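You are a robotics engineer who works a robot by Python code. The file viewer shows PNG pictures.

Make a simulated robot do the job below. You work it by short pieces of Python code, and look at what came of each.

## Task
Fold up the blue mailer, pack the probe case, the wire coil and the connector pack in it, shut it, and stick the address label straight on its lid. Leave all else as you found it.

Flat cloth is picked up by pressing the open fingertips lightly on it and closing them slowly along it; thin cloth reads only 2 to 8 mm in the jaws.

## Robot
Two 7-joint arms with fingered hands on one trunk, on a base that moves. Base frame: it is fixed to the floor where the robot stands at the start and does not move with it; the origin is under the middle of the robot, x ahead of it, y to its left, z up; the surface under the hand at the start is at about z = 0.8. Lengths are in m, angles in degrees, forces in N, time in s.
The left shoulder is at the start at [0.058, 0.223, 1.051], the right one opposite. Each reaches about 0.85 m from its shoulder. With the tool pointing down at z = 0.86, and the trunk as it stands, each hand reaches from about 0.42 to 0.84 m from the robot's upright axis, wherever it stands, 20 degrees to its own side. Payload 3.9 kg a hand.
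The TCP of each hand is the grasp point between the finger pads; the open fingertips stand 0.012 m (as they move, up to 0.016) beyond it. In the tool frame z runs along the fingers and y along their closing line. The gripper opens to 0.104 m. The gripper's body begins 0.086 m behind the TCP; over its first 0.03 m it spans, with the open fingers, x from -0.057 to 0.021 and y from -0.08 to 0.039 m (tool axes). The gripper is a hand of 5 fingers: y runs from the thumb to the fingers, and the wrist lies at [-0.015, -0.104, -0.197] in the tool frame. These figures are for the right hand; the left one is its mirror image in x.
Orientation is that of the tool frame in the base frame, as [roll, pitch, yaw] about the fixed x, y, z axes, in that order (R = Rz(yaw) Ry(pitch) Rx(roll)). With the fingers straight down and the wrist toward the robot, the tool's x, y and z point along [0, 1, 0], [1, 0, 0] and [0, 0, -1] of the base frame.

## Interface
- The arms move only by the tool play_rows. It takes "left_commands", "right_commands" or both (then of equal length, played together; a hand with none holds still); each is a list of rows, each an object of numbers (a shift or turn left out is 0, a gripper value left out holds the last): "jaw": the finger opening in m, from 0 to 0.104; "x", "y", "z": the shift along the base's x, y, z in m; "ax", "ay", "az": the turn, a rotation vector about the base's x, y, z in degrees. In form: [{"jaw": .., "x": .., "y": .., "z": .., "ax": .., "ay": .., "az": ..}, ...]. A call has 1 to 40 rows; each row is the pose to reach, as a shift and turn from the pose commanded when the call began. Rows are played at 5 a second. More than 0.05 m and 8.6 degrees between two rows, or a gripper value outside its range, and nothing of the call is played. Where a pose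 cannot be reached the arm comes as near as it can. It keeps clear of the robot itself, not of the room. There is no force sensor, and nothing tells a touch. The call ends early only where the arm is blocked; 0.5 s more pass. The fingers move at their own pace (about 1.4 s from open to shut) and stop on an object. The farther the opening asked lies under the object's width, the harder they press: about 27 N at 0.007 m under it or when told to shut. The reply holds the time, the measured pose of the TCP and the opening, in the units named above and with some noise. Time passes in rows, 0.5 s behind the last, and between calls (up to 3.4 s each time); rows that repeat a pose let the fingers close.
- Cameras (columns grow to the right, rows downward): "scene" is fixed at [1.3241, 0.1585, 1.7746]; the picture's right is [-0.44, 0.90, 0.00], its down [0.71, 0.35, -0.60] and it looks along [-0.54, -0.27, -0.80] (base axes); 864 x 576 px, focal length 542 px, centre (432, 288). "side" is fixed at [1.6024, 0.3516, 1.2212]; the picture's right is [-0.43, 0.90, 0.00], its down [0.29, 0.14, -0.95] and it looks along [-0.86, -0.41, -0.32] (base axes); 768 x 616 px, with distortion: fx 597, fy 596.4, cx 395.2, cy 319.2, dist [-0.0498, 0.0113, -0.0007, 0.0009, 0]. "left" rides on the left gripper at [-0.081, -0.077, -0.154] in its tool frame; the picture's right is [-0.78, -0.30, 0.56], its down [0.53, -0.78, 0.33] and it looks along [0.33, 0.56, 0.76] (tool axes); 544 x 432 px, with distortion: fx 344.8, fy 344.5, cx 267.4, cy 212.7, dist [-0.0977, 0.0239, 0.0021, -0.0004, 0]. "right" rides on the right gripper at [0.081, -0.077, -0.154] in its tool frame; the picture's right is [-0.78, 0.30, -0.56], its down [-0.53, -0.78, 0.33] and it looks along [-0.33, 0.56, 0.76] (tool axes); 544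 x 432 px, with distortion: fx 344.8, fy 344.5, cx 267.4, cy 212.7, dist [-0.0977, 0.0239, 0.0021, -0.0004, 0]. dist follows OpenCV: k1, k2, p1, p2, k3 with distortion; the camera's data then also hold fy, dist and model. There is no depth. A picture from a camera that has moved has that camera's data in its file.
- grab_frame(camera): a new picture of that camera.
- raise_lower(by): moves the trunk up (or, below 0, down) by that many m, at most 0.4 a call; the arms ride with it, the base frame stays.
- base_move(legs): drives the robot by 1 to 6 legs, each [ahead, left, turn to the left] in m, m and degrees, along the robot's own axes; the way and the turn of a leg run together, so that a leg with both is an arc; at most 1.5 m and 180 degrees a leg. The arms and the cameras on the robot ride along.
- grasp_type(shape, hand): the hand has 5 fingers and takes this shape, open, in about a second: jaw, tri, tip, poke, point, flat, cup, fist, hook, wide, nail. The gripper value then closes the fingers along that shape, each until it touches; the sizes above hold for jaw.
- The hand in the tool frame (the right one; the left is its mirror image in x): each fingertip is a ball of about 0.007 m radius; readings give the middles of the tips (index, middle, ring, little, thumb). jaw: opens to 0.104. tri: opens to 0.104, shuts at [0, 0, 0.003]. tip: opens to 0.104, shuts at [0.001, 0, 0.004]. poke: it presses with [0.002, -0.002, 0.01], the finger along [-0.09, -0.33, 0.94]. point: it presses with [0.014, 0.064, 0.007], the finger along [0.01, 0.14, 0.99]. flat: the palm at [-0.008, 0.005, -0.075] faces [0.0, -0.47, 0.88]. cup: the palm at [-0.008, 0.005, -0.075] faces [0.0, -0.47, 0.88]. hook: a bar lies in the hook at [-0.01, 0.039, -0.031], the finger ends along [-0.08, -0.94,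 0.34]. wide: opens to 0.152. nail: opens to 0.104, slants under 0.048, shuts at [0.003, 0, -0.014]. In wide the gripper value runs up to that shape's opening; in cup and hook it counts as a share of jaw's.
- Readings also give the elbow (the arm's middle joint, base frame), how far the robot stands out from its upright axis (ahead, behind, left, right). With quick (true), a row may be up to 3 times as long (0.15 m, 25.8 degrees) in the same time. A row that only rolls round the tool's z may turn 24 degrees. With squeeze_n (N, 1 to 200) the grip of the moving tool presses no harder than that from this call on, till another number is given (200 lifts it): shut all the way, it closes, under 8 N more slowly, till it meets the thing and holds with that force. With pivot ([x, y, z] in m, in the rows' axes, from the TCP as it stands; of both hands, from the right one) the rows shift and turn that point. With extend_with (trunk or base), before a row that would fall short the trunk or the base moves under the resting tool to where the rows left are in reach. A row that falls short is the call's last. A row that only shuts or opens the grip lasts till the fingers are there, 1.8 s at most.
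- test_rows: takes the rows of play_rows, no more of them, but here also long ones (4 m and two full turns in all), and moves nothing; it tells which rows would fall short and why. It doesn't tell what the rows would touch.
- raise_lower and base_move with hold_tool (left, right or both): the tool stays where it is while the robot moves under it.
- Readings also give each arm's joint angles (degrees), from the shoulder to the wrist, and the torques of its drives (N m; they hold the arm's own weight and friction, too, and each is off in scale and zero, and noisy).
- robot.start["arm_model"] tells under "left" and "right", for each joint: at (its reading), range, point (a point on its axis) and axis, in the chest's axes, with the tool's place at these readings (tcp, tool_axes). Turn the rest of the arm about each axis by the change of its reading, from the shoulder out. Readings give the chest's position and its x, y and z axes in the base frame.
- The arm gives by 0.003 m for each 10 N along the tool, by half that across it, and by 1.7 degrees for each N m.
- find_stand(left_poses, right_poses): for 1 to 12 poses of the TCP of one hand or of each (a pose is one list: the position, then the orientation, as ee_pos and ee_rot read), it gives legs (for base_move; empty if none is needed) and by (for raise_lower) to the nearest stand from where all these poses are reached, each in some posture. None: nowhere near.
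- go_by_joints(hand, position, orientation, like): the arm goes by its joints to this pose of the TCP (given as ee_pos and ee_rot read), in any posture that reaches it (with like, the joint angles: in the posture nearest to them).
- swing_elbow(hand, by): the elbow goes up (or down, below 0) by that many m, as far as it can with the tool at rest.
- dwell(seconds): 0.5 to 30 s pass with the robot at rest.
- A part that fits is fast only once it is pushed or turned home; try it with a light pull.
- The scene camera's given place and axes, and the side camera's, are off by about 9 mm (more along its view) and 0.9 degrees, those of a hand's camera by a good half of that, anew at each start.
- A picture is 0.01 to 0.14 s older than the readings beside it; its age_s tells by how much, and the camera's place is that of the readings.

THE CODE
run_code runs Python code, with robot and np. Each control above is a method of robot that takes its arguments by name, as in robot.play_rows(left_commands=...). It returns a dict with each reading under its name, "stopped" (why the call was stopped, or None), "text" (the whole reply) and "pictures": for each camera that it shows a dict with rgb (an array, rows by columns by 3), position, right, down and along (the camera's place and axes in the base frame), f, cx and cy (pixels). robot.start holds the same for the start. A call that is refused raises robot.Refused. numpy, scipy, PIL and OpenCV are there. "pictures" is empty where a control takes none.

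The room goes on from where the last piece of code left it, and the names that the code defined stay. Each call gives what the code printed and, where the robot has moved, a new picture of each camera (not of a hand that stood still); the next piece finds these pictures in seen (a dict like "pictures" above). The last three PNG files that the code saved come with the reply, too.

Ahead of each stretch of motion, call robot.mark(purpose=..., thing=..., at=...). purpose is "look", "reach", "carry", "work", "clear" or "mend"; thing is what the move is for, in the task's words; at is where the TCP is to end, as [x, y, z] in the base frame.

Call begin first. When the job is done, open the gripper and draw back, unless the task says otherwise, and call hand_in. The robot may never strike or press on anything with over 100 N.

Request:
begin()

```text
The code runs in /workdir/runs/start0.
time: 0.0
left_ee_pos: [0.4975, 0.2096, 1.0139]
left_ee_rot: [179.9, -0.4, 89.9]
left_grip_width: 0.1036
left_shape: jaw
left_fingertips: [[-0.0055, 0.0581, 0.0029], [0.0108, 0.0586, 0.0044], [0.0288, 0.0595, 0.0003], [0.043, 0.0569, -0.0194], [0.0005, -0.0586, 0.002]]
left_joint angles: [86.9, 46.1, -39.6, 118.1, 64.1, -111.7, 52.1]
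left_joint torques: [13.64, 1.93, 6.99, -1.04, -0.55, 0.38, -0.23]
left_elbow: [0.2929, 0.4495, 1.015]
right_ee_pos: [0.415, -0.5566, 0.9595]
right_ee_rot: [180.0, 0.2, 89.6]
right_grip_width: 0.1037
right_shape: jaw
right_fingertips: [[0.0054, 0.0584, 0.0026], [-0.0113, 0.0593, 0.0049], [-0.0283, 0.059, 0.0006], [-0.043, 0.0574, -0.0192], [0.001, -0.0592, 0.0019]]
right_joint angles: [4.3, 73.7, 44.9, 102.4, 77.6, -93.2, 0.4]
right_joint torques: [4.78, 19.46, 6.52, 1.73, 0.03, 1.1, 0.06]
right_elbow: [0.0649, -0.5425, 0.9706]
trunk travel left (down, up): [-0.175, 0.216]
robot x, y, heading: [0.0023, 0.0005, 0.3]
stands out: [0.573, 0.418, 0.517, 0.626]
chest position: [0.031, -0.013, 1.0577]
chest axes: [[0.984, 0.0022, -0.1783], [0.0, 0.9999, 0.0122], [0.1784, -0.0121, 0.9839]]
at 0 s; pictures: scene, right, left, side
```

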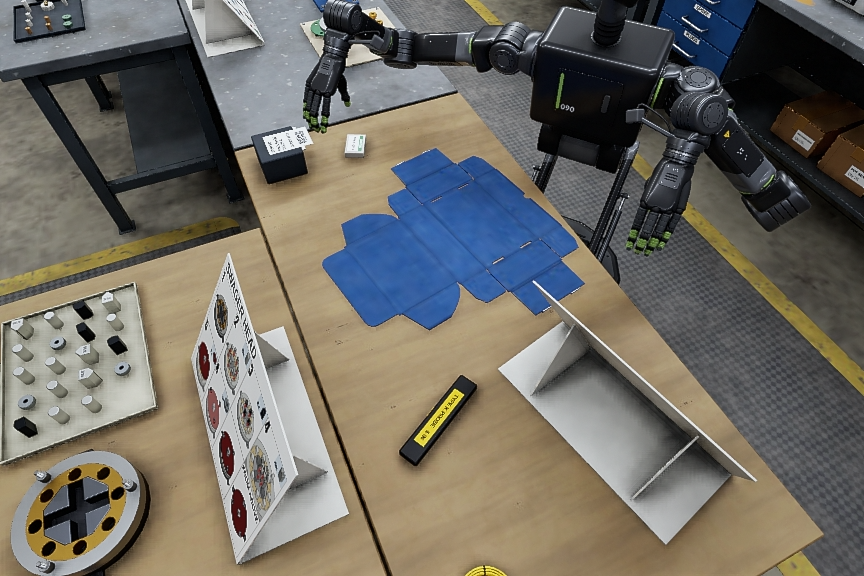

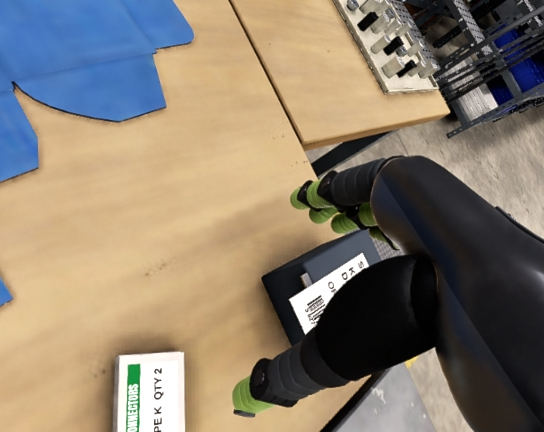

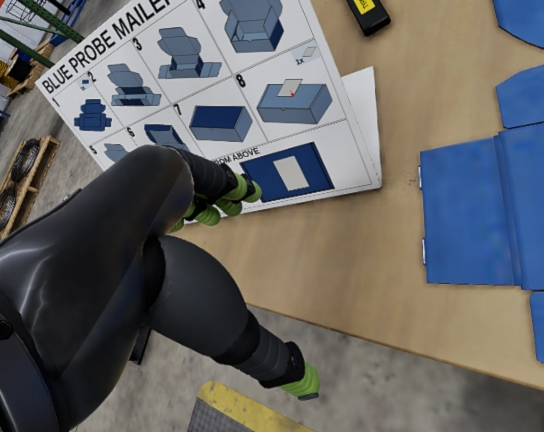

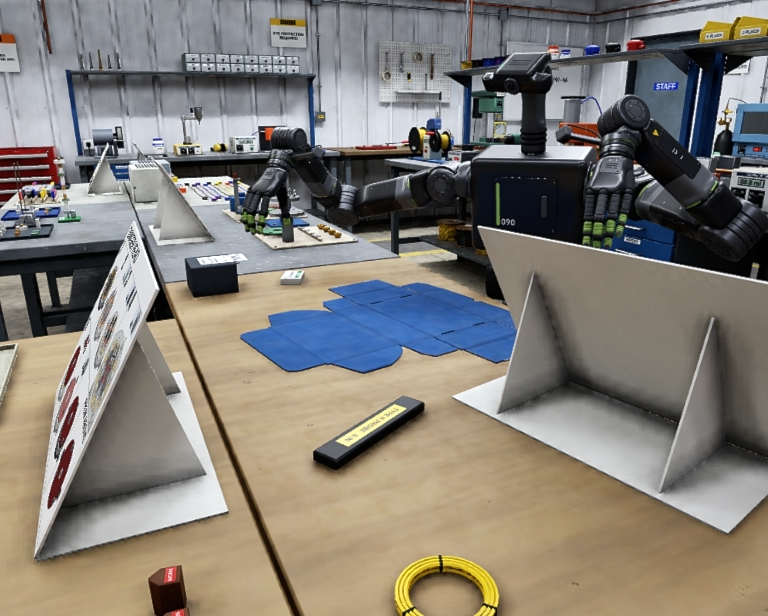

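```python
import numpy as np, cv2, json
from PIL import Image
st=robot.start
print(st.keys())
P=st['pictures']
for k,v in P.items():
    print(k,{kk:(vv if kk!='rgb' else vv.shape) for kk,vv in v.items()})
    Image.fromarray(v['rgb']).save(f'start_{k}.png')
def crop(img,x0,y0,x1,y1,s,name):
    c=img[y0:y1,x0:x1]
    c=cv2.resize(c,None,fx=s,fy=s,interpolation=cv2.INTER_CUBIC)
    Image.fromarray(c).save(name)
crop(P['left']['rgb'],20,0,400,240,4,'a.png')
crop(P['scene']['rgb'],300,130,600,350,5,'b.png')
print(json.dumps(st['arm_model'],default=str))
print(st.get('text'))
```

```text
dict_keys(['stopped', 'text', 'time', 'left_ee_pos', 'left_ee_rot', 'left_grip_width', 'left_shape', 'left_fingertips', 'left_joint angles', 'left_joint torques', 'left_elbow', 'right_ee_pos', 'right_ee_rot', 'right_grip_width', 'right_shape', 'right_fingertips', 'right_joint angles', 'right_joint torques', 'right_elbow', 'trunk travel left (down, up)', 'robot x, y, heading', 'stands out', 'chest position', 'chest axes', 'pictures', 'arm_model'])
scene {'position': array([1.3241, 0.1585, 1.7746]), 'right': array([-0.4448,  0.8956,  0.    ]), 'down': array([ 0.714 ,  0.3546, -0.6037]), 'along': array([-0.5406, -0.2685, -0.7972]), 'f': 541.9, 'cx': 432.0, 'cy': 288.0, 'age_s': 0.11, 'rgb': (576, 864, 3)}
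right {'position': array([ 0.3394, -0.4753,  1.1119]), 'right': array([ 0.2916, -0.7766,  0.5584]), 'down': array([-0.7796, -0.5312, -0.3316]), 'along': array([ 0.5542, -0.3386, -0.7603]), 'f': 344.8, 'cx': 267.4, 'cy': 212.7, 'fy': 344.5, 'dist': array([-0.0977,  0.0239,  0.0021, -0.0004,  0.    ]), 'model': 'radial', 'age_s': 0.133, 'rgb': (432, 544, 3)}
left {'position': array([0.4201, 0.1267, 1.1689]), 'right': array([-0.2947, -0.7727, -0.5621]), 'down': array([-0.7766,  0.5365, -0.3303]), 'along': array([ 0.5567,  0.3393, -0.7582]), 'f': 344.8, 'cx': 267.4, 'cy': 212.7, 'fy': 344.5, 'dist': array([-0.0977,  0.0239,  0.0021, -0.0004,  0.    ]), 'model': 'radial', 'age_s': 0.119, 'rgb': (432, 544, 3)}
side {'position': array([1.6024, 0.3516, 1.2212]), 'right': array([-0.4279,  0.9038,  0.    ]), 'down': array([ 0.2891,  0.1369, -0.9475]), 'along': array([-0.8563, -0.4054, -0.3198]), 'f': 597.0, 'cx': 395.2, 'cy': 319.2, 'fy': 596.4, 'dist': array([-0.0498,  0.0113, -0.0007,  0.0009,  0.    ]), 'model': 'radial', 'age_s': 0.123, 'rgb': (616, 768, 3)}
{"left": {"at": [86.85, 46.07, -39.58, 118.08, 64.13, -111.68, 52.06], "range": [[-66.0, 170.0], [-23.0, 147.0], [-147.0, 147.0], [2.0, 144.0], [-164.0, 164.0], [-115.0, 115.0], [-172.0, 172.0]], "point": [[0.028, 0.1664, -0.0042], [0.0281, 0.2359, -0.0051], [0.0964, 0.3065, -0.0089], [0.2655, 0.4625, -0.0026], [0.2926, 0.4013, 0.0701], [0.3144, 0.2531, 0.211], [0.3553, 0.2523, 0.1741]], "axis": [[-0.0022, -0.9999, 0.0121], [0.043, 0.0119, 0.999], [-0.6948, -0.7182, 0.0385], [0.526, -0.5438, -0.6539], [-0.1058, 0.721, -0.6848], [-0.5297, -0.6237, -0.5748], [-0.7429, 0.0142, 0.6692]], "slides": [false, false, false, false, false, false, false], "tcp": [0.4545, 0.2345, 0.0375], "tool_axes": [[0.003, 0.9998, -0.018], [0.9817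, 0.0005, 0.1905], [0.1905, -0.0182, -0.9815]]}, "right": {"at": [4.27, 73.72, 44.87, 102.36, 77.63, -93.19, 0.42], "range": [[-66.0, 170.0], [-23.0, 147.0], [-147.0, 147.0], [2.0, 144.0], [-164.0, 164.0], [-115.0, 115.0], [-172.0, 172.0]], "point": [[0.0273, -0.1407, -0.0005], [0.0271, -0.2102, 0.0003], [0.0293, -0.3048, -0.026], [0.0473, -0.5295, -0.0726], [0.1112, -0.5472, 0.0006], [0.2402, -0.543, 0.1607], [0.2811, -0.5445, 0.1239]], "axis": [[-0.0022, -0.9999, 0.0121], [-0.9963, 0.0011, -0.0864], [0.0221, -0.9632, -0.2677], [-0.7621, -0.1896, 0.6191], [0.6273, 0.0203, 0.7785], [-0.0068, -0.9995, 0.0316], [0.7426, -0.0262, -0.6692]], "slides": [false, false, false, false, false, false, false], "tcp": [0.3804, -0.5342, -0.0134], "tool_axes": [[0.0117, 0.9996, -0.0261], [0.9817, -0.0065, 0.1903], [0.1901, -0.0278, -0.9814]]}}
time: 0.0
left_ee_pos: [0.4975, 0.2096, 1.0139]
left_ee_rot: [179.9, -0.4, 89.9]
left_grip_width: 0.1036
left_shape: jaw
left_fingertips: [[-0.0055, 0.0581, 0.0029], [0.0108, 0.0586, 0.0044], [0.0288, 0.0595, 0.0003], [0.043, 0.0569, -0.0194], [0.0005, -0.0586, 0.002]]
left_joint angles: [86.9, 46.1, -39.6, 118.1, 64.1, -111.7, 52.1]
left_joint torques: [13.64, 1.93, 6.99, -1.04, -0.55, 0.38, -0.23]
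left_elbow: [0.2929, 0.4495, 1.015]
right_ee_pos: [0.415, -0.5566, 0.9595]
right_ee_rot: [180.0, 0.2, 89.6]
right_grip_width: 0.1037
right_shape: jaw
right_fingertips: [[0.0054, 0.0584, 0.0026], [-0.0113, 0.0593, 0.0049], [-0.0283, 0.059, 0.0006], [-0.043, 0.0574, -0.0192], [0.001, -0.0592, 0.0019]]
right_joint angles: [4.3, 73.7, 44.9, 102.4, 77.6, -93.2, 0.4]
right_joint torques: [4.78, 19.46, 6.52, 1.73, 0.03, 1.1, 0.06]
right_elbow: [0.0649, -0.5425, 0.9706]
trunk travel left (down, up): [-0.175, 0.216]
robot x, y, heading: [0.0023, 0.0005, 0.3]
stands out: [0.573, 0.418, 0.517, 0.626]
chest position: [0.031, -0.013, 1.0577]
chest axes: [[0.984, 0.0022, -0.1783], [0.0, 0.9999, 0.0122], [0.1784, -0.0121, 0.9839]]
at 0 s; pictures: start_side.png, a.png, b.png
```

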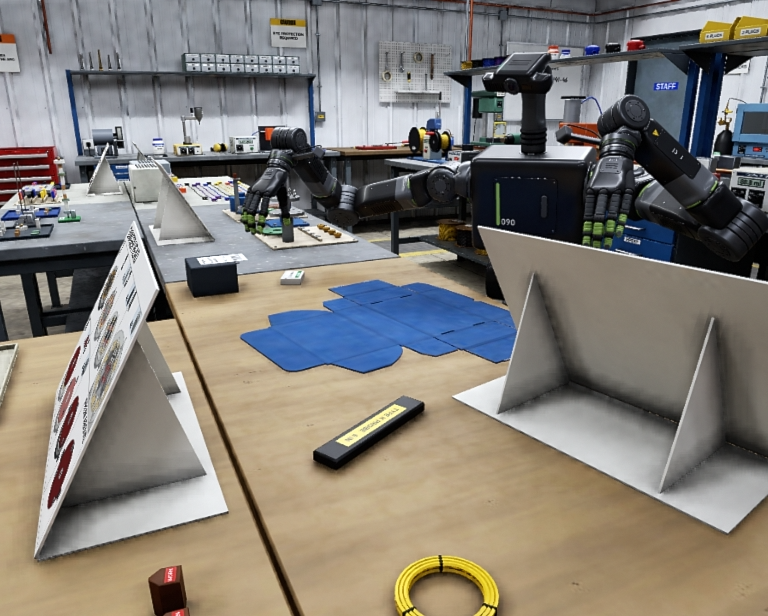

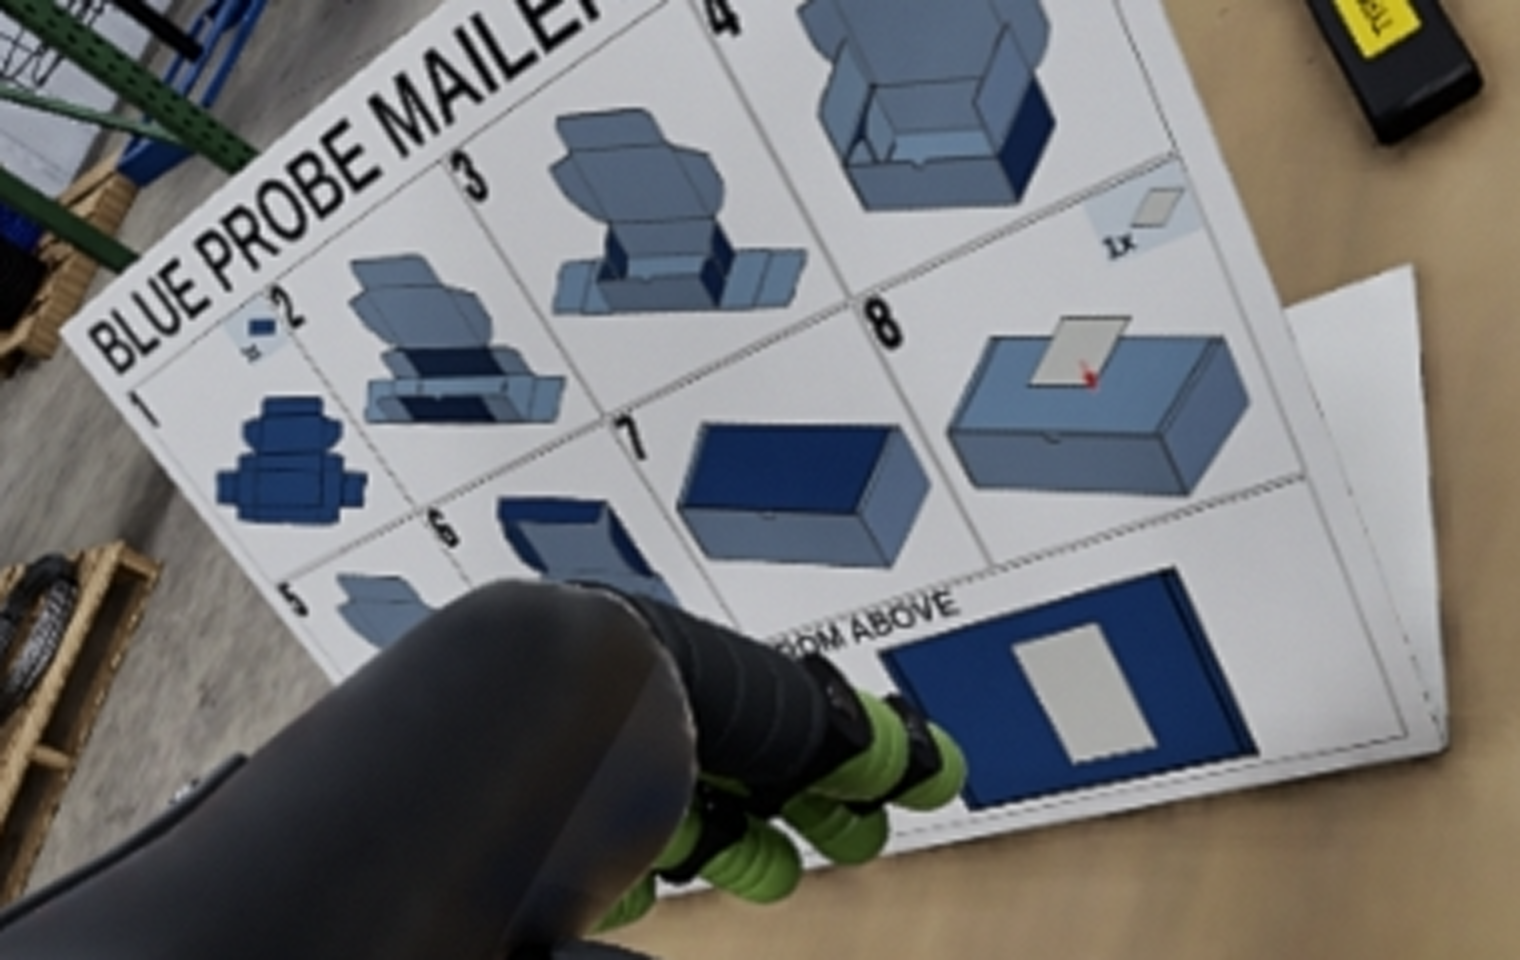

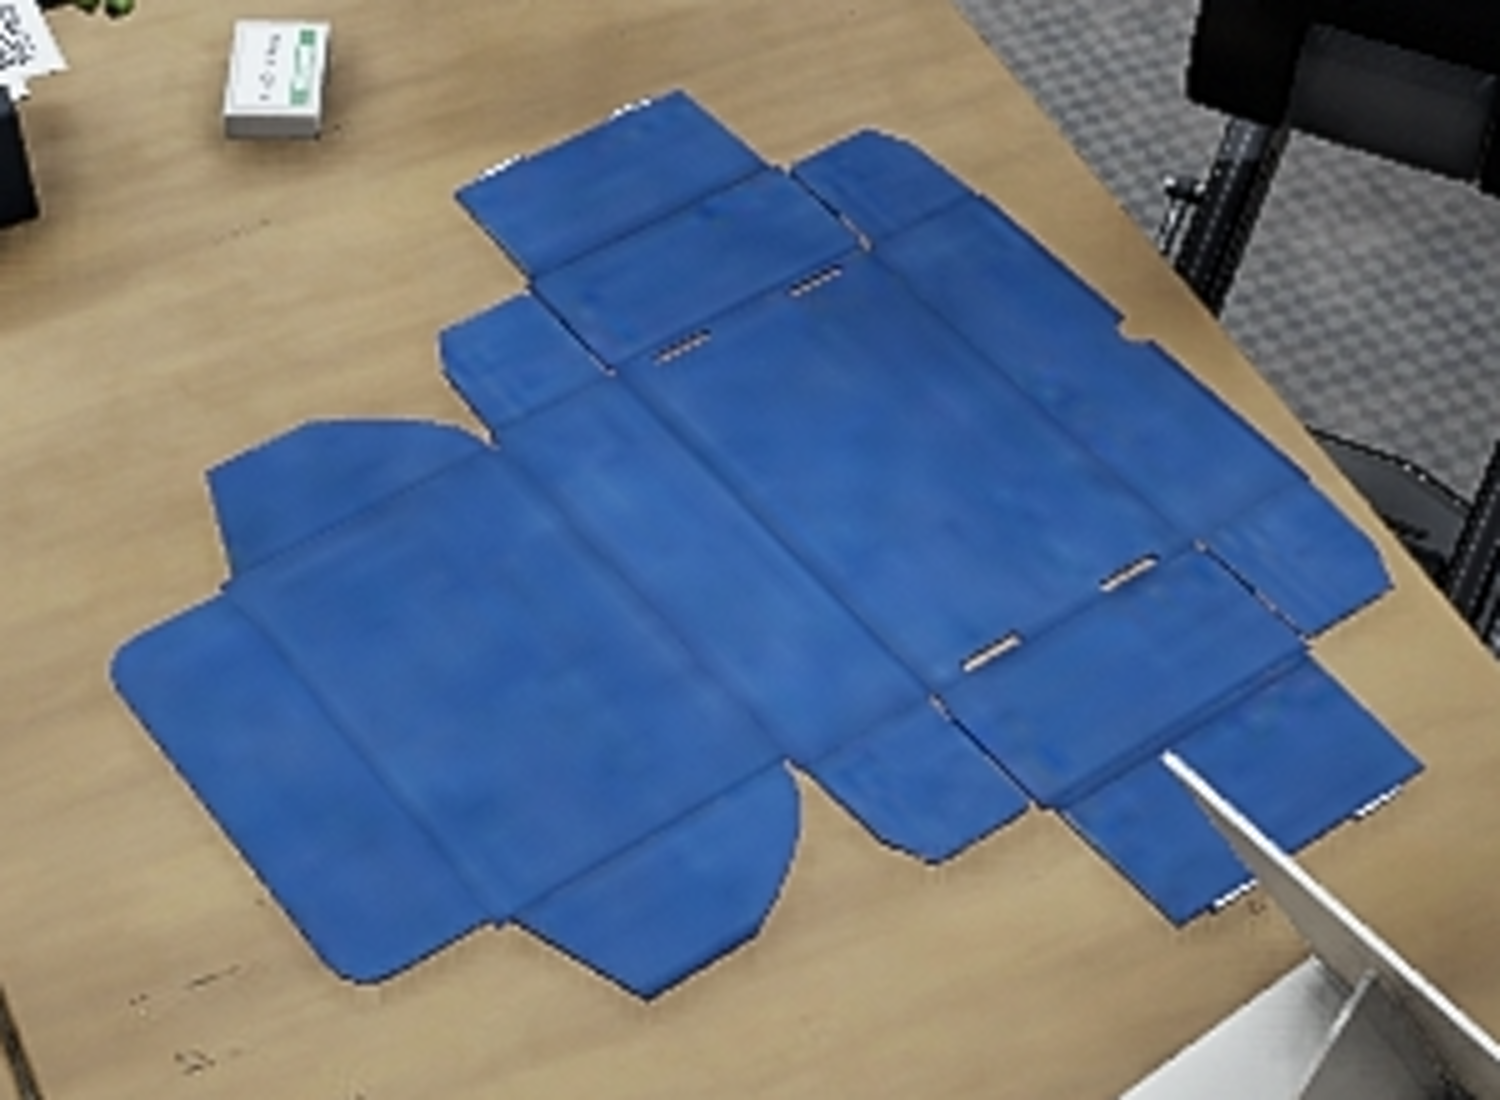

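```python
import time
from scipy.spatial.transform import Rotation as Rot
def camR(c): return np.array([c['right'],c['down'],c['along']],float)
def Kd(c):
    K=np.array([[c['f'],0,c['cx']],[0,c.get('fy',c['f']),c['cy']],[0,0,1.]])
    d=np.array(c.get('dist',np.zeros(5)),float)
    return K,d
def proj(c,X):
    X=np.asarray(X,float); sh=X.shape[:-1]
    p=(X.reshape(-1,3)-np.array(c['position']))@camR(c).T
    z=p[:,2]; x=p[:,0]/z; y=p[:,1]/z
    K,d=Kd(c); r2=x*x+y*y
    k=1+d[0]*r2+d[1]*r2*r2+d[4]*r2**3
    xd=x*k+2*d[2]*x*y+d[3]*(r2+2*x*x); yd=y*k+d[2]*(r2+2*y*y)+2*d[3]*x*y
    uv=np.stack([K[0,0]*xd+K[0,2],K[1,1]*yd+K[1,2]],-1)
    uv[z<=0.005]=-1e4
    return uv.reshape(sh+(2,))
def ray(c,uv):
    K,d=Kd(c)
    p=cv2.undistortPoints(np.array(uv,float).reshape(-1,1,2),K,d).reshape(-1,2)
    r=np.c_[p,np.ones(len(p))]@camR(c)
    return r/np.linalg.norm(r,axis=1,keepdims=True)
def onz(c,uv,z):
    r=ray(c,uv); o=np.array(c['position'])
    return o+r*((z-o[2])/r[:,2])[:,None]
def tri(obs):
    A=np.zeros((3,3));b=np.zeros(3)
    for c,uv in obs:
        r=ray(c,[uv])[0]; M=np.eye(3)-np.outer(r,r); A+=M; b+=M@np.array(c['position'])
    X=np.linalg.solve(A,b)
    return X,[np.round(proj(c,X)-np.array(uv),1) for c,uv in obs]
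def ortho(c,z,x0,x1,y0,y1,res,grid=0.05,name=None):
    # picture: up = +x, left = +y
    xs=np.arange(x1,x0,-res); ys=np.arange(y1,y0,-res)
    X,Y=np.meshgrid(xs,ys,indexing='ij')
    uv=proj(c,np.stack([X,Y,np.full_like(X,z)],-1)).astype(np.float32)
    im=cv2.remap(c['rgb'],uv[...,0],uv[...,1],cv2.INTER_CUBIC)
    if grid:
        for gx in np.arange(np.ceil(x0/grid)*grid,x1,grid):
            r=int(round((x1-gx)/res)); 
            if 0<=r<im.shape[0]: im[r,::4]=(255,0,0); cv2.putText(im,f'{gx:.2f}',(2,r-2),0,0.4,(255,0,0),1)
        for gy in np.arange(np.ceil(y0/grid)*grid,y1,grid):
            k=int(round((y1-gy)/res))
            if 0<=k<im.shape[1]: im[::4,k]=(255,0,0); cv2.putText(im,f'{gy:.2f}',(k+2,12),0,0.4,(255,0,0),1)
    if name: Image.fromarray(im).save(name)
    return im
ortho(P['scene'],0.8,0.2,1.3,-0.8,0.7,0.001,name='a.png');
ortho(P['side'],0.8,0.2,1.3,-0.8,0.7,0.001,name='b.png');
a=ortho(P['left'],0.8,0.2,1.3,-0.8,0.7,0.001);b=ortho(P['right'],0.8,0.2,1.3,-0.8,0.7,0.001)
Image.fromarray(np.maximum(a,b)).save('c.png')
```

```text
at 0 s; pictures: a.png, b.png, c.png
```

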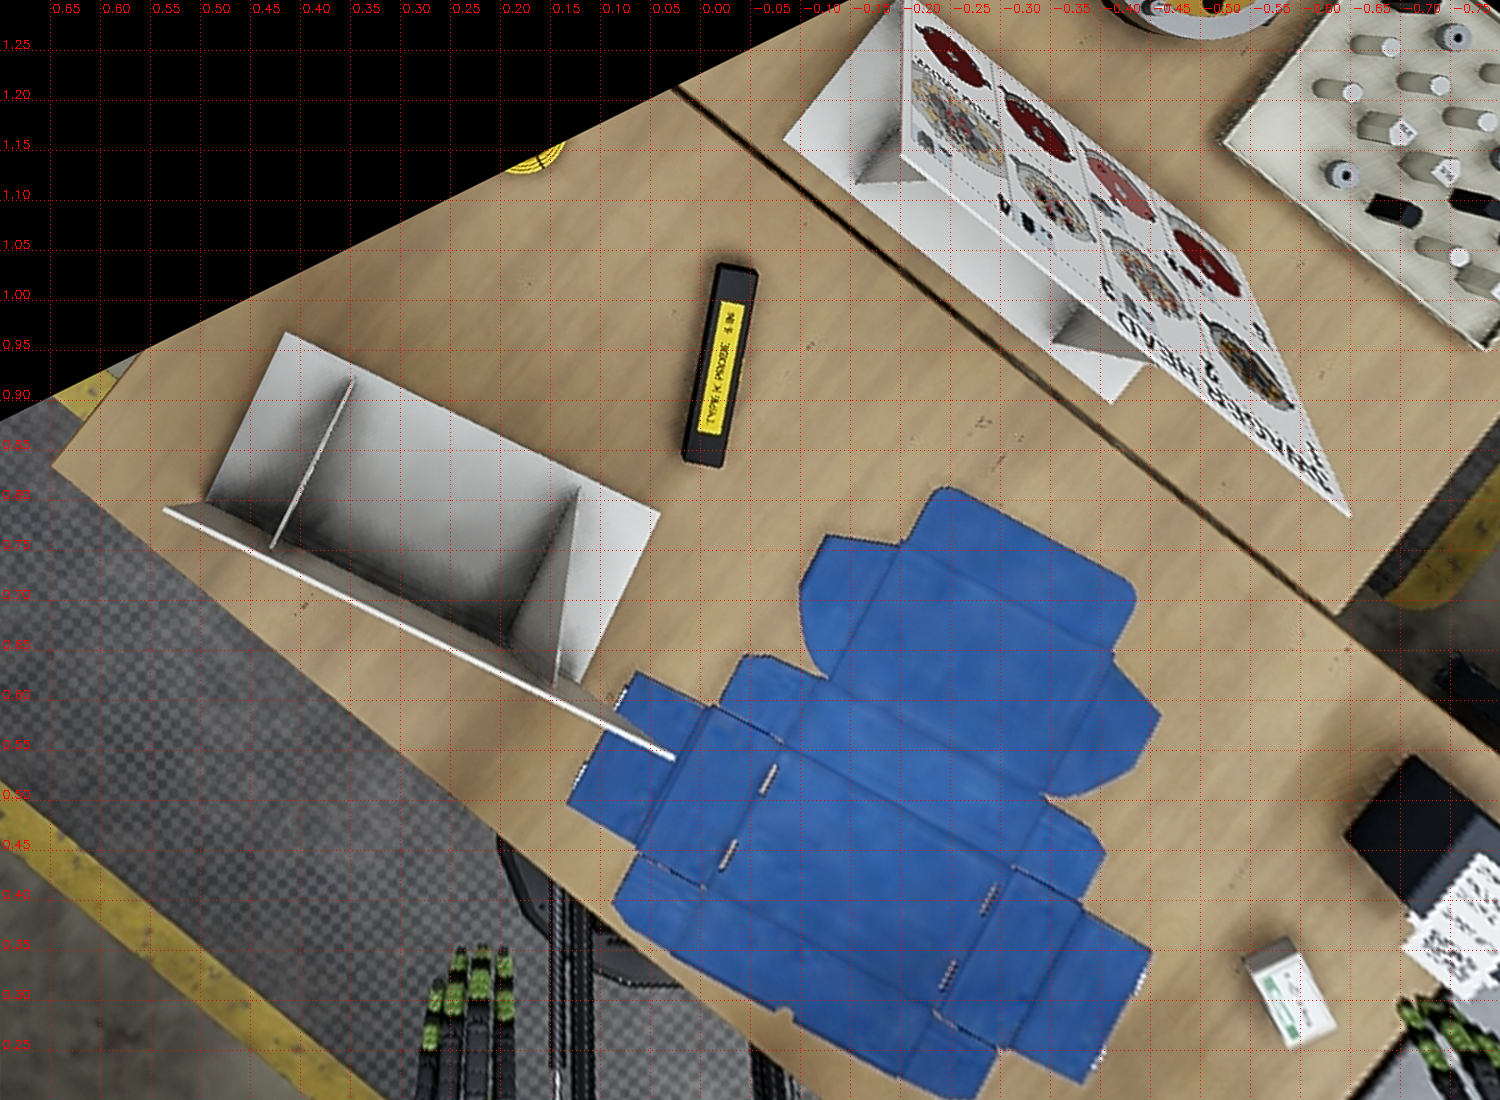

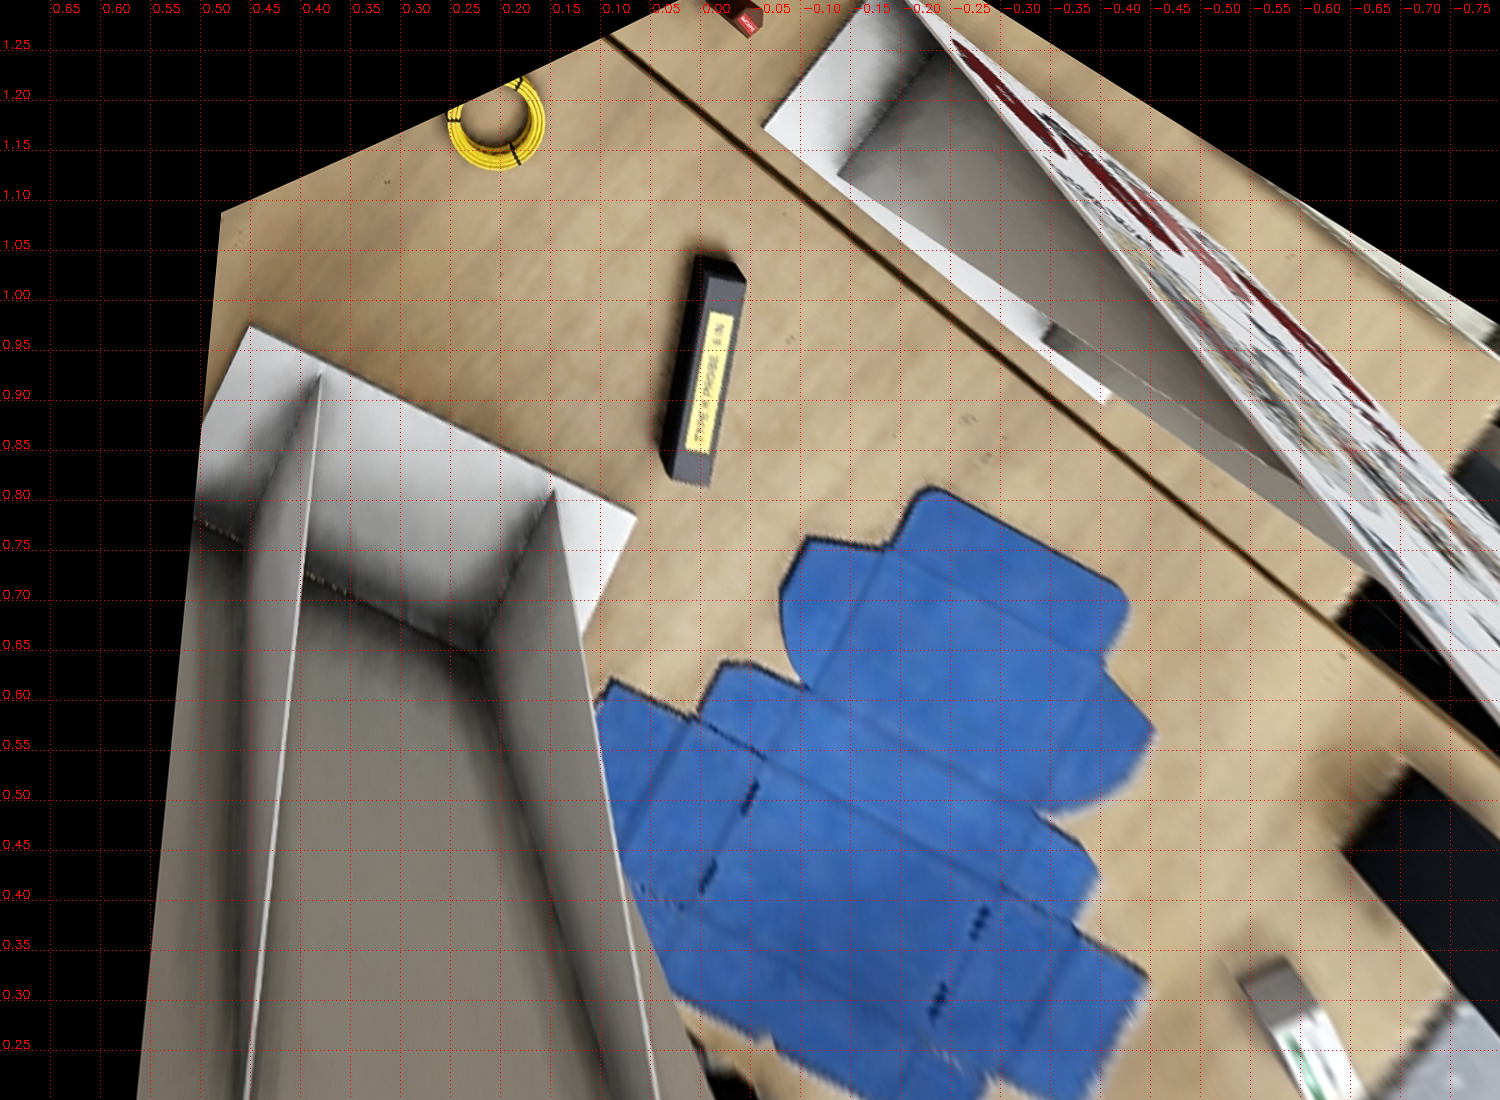

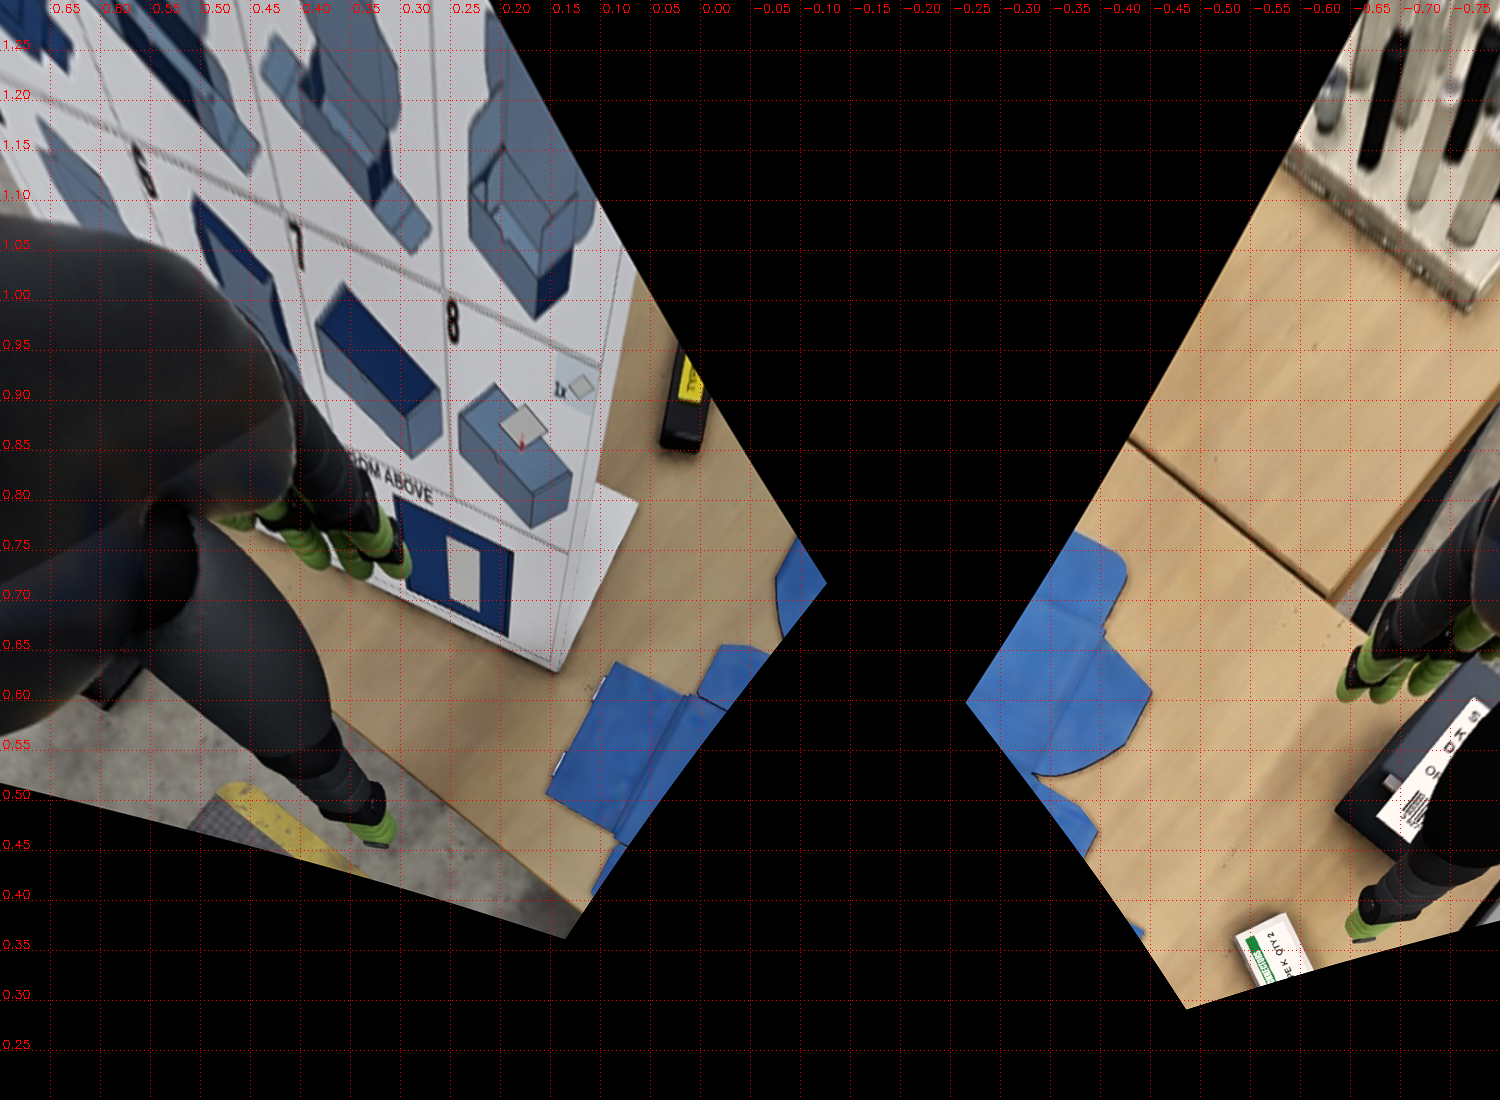

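```python
def grab(cam,n=1):
    acc=None
    for i in range(n):
        r=robot.grab_frame(camera=cam)
        c=r['pictures'][cam]
        acc=c['rgb'].astype(float) if acc is None else acc+c['rgb']
    c=dict(c); c['rgb']=np.clip(acc/n+0.5,0,255).astype(np.uint8); c['reading']={k:v for k,v in r.items() if k not in('pictures','text')}
    return c
S0={k:grab(k,6) for k in ['scene','side','left','right']}
print(S0['left']['reading'])
def zoom(c,x0,y0,x1,y1,s,name=None,tick=20,pts=None,lines=None,gamma=1.0):
    img=c['rgb'] if isinstance(c,dict) else c
    x0=max(0,int(x0));y0=max(0,int(y0));x1=int(x1);y1=int(y1)
    im=cv2.resize(img[y0:y1,x0:x1],None,fx=s,fy=s,interpolation=cv2.INTER_CUBIC)
    if gamma!=1: im=(255*(im/255.)**gamma).astype(np.uint8)
    im=np.ascontiguousarray(im)
    f=lambda u,v:(int(round((u-x0+0.5)*s-0.5)),int(round((v-y0+0.5)*s-0.5)))
    if tick:
        for u in range(-(-x0//tick)*tick,x1,tick):
            p=f(u,y0); cv2.line(im,(p[0],0),(p[0],8),(255,0,0),1); cv2.putText(im,str(u),(p[0]+2,20),0,0.4,(255,0,0),1)
        for v in range(-(-y0//tick)*tick,y1,tick):
            p=f(x0,v); cv2.line(im,(0,p[1]),(8,p[1]),(255,0,0),1); cv2.putText(im,str(v),(10,p[1]+4),0,0.4,(255,0,0),1)
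    if pts is not None:
        for p in pts: cv2.circle(im,f(*p),3,(255,0,255),1)
    if lines is not None:
        for L in lines:
            L=np.array(L)
            for a,b in zip(L[:-1],L[1:]):
                if a[0]>-5e3 and b[0]>-5e3 and abs(a).max()<1e4 and abs(b).max()<1e4: cv2.line(im,f(*a),f(*b),(255,255,0),1,cv2.LINE_AA)
    if name: Image.fromarray(im).save(name)
    return im
zoom(S0['side'],170,230,530,400,4,'a.png');
zoom(S0['scene'],230,60,430,200,7,'b.png');
zoom(S0['right'],0,0,544,432,3,'c.png');
```

```text
{'stopped': None, 'taken': ''}
at 0 s; pictures: a.png, b.png, c.png
```

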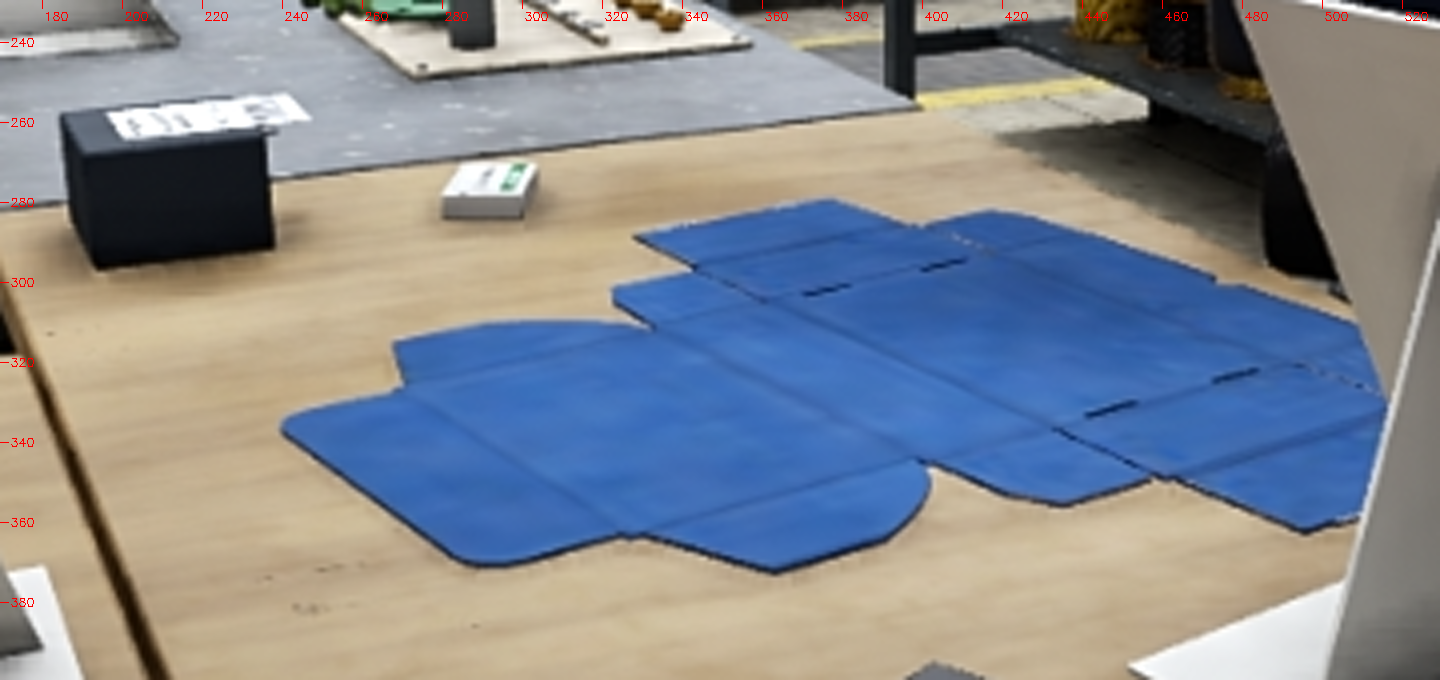

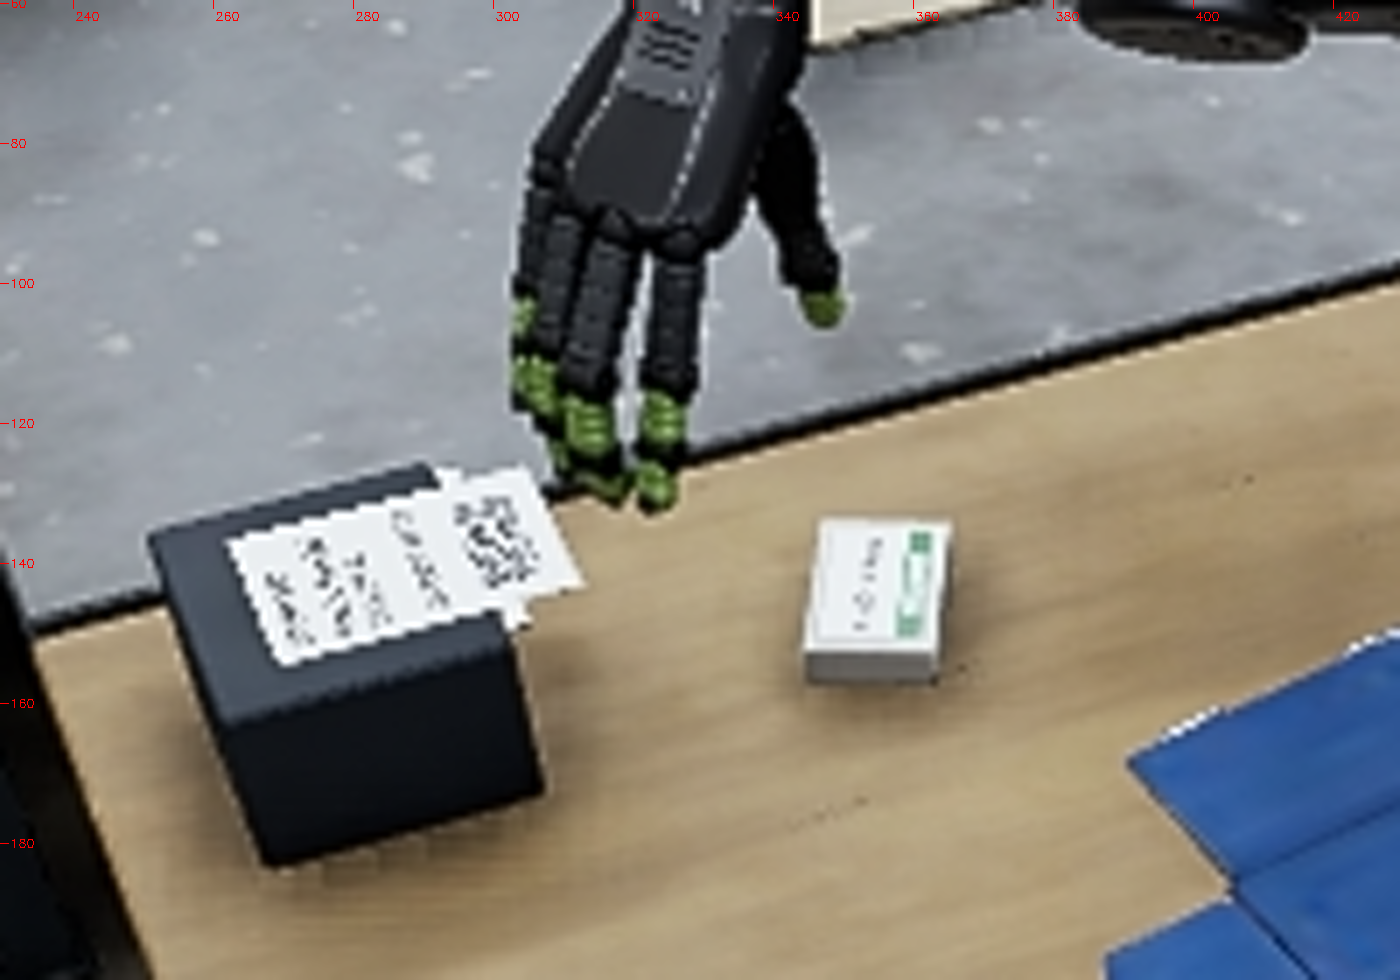

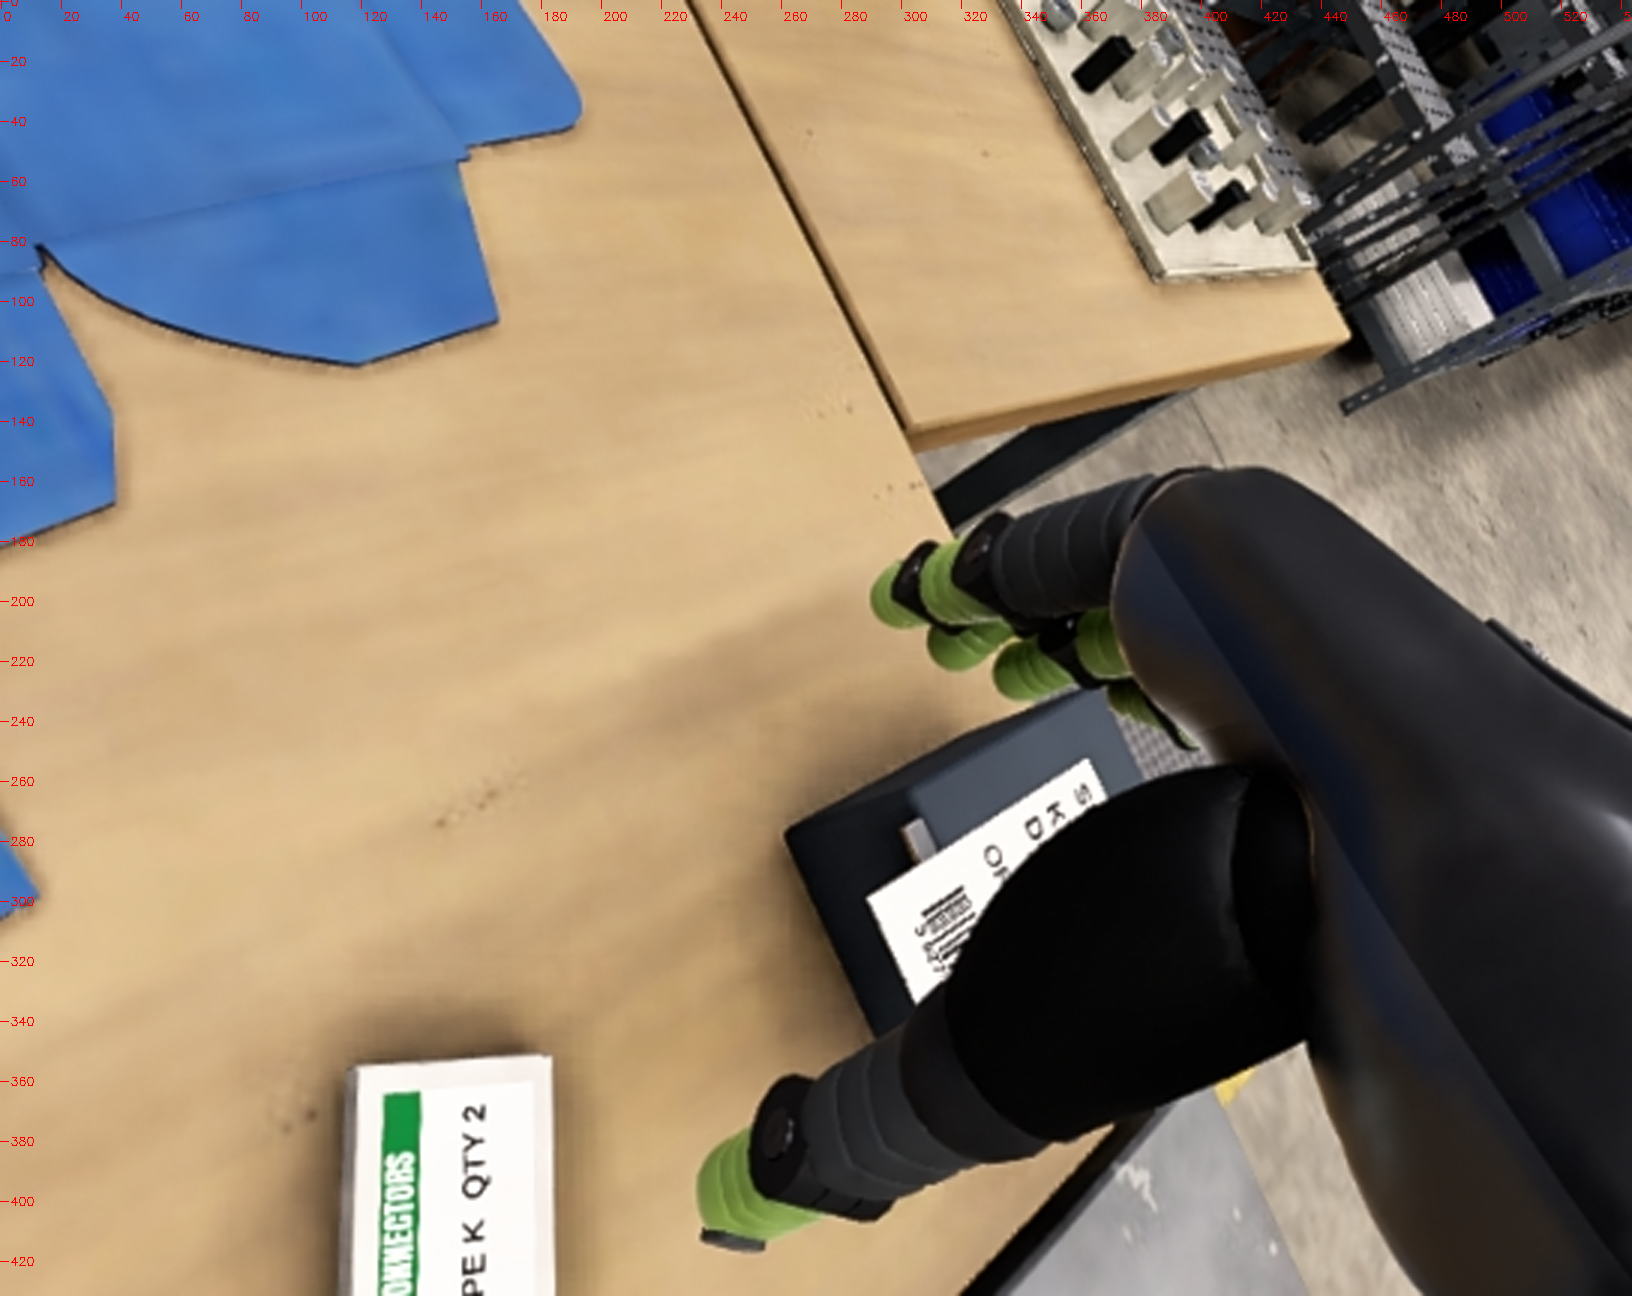

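```python
def toolR(rot): return Rot.from_euler('xyz',rot,degrees=True).as_matrix()
def tips(r,h):
    return np.array(r[h+'_ee_pos'])+np.array(r[h+'_fingertips'])@toolR(r[h+'_ee_rot']).T
T={h:tips(st,h) for h in('left','right')}
allT=np.vstack([T['left'],T['right']])
a=zoom(S0['scene'],290,70,370,150,8,pts=proj(S0['scene'],allT),tick=10,gamma=0.7)
b=zoom(S0['scene'],610,190,690,270,8,pts=proj(S0['scene'],allT),tick=10,gamma=0.7)
c=zoom(S0['side'],230,170,310,250,8,pts=proj(S0['side'],allT),tick=10,gamma=0.7)
d=zoom(S0['side'],570,180,650,260,8,pts=proj(S0['side'],allT),tick=10,gamma=0.7)
Image.fromarray(np.vstack([np.hstack([a,b]),np.hstack([c,d])])).save('a.png')
zoom(S0['left'],0,0,544,432,3,'b.png',pts=proj(S0['left'],T['left']));
zoom(S0['scene'],310,140,600,340,6,'c.png',tick=10);
print(proj(S0['right'],T['right']),proj(S0['left'],T['left']))
print(proj(S0['scene'],allT),proj(S0['side'],allT))
```

```text
[[286.03174504 192.88708726]
 [303.617571   207.31390146]
 [326.57654231 219.29339132]
 [363.90011279 223.58787588]
 [224.97621822 389.92406834]] [[250.34651648 194.64438752]
 [232.78224849 208.46085954]
 [208.79834809 219.70923701]
 [172.90786281 224.80408862]
 [306.22136977 387.74892568]]
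[[636.88635268 249.64411876]
 [645.332727   253.26979641]
 [655.68915392 255.39620508]
 [667.42098832 249.92111713]
 [654.29192845 210.61674209]
 [324.81772643 135.91568813]
 [318.9525098  134.93320324]
 [312.84910759 131.38189299]
 [306.69394935 122.38633764]
 [349.31598059 109.05450285]] [[577.90601699 247.37951733]
 [587.50057645 249.09769631]
 [598.53248164 247.72514882]
 [608.61105951 236.62366595]
 [591.35957219 235.8738198 ]
 [255.43033432 235.51555723]
 [249.68924968 235.95983958]
 [244.02634318 233.59191886]
 [239.02156275 224.85180729]
 [283.14039232 227.3025446 ]]
at 0 s; pictures: a.png, b.png, c.png
```

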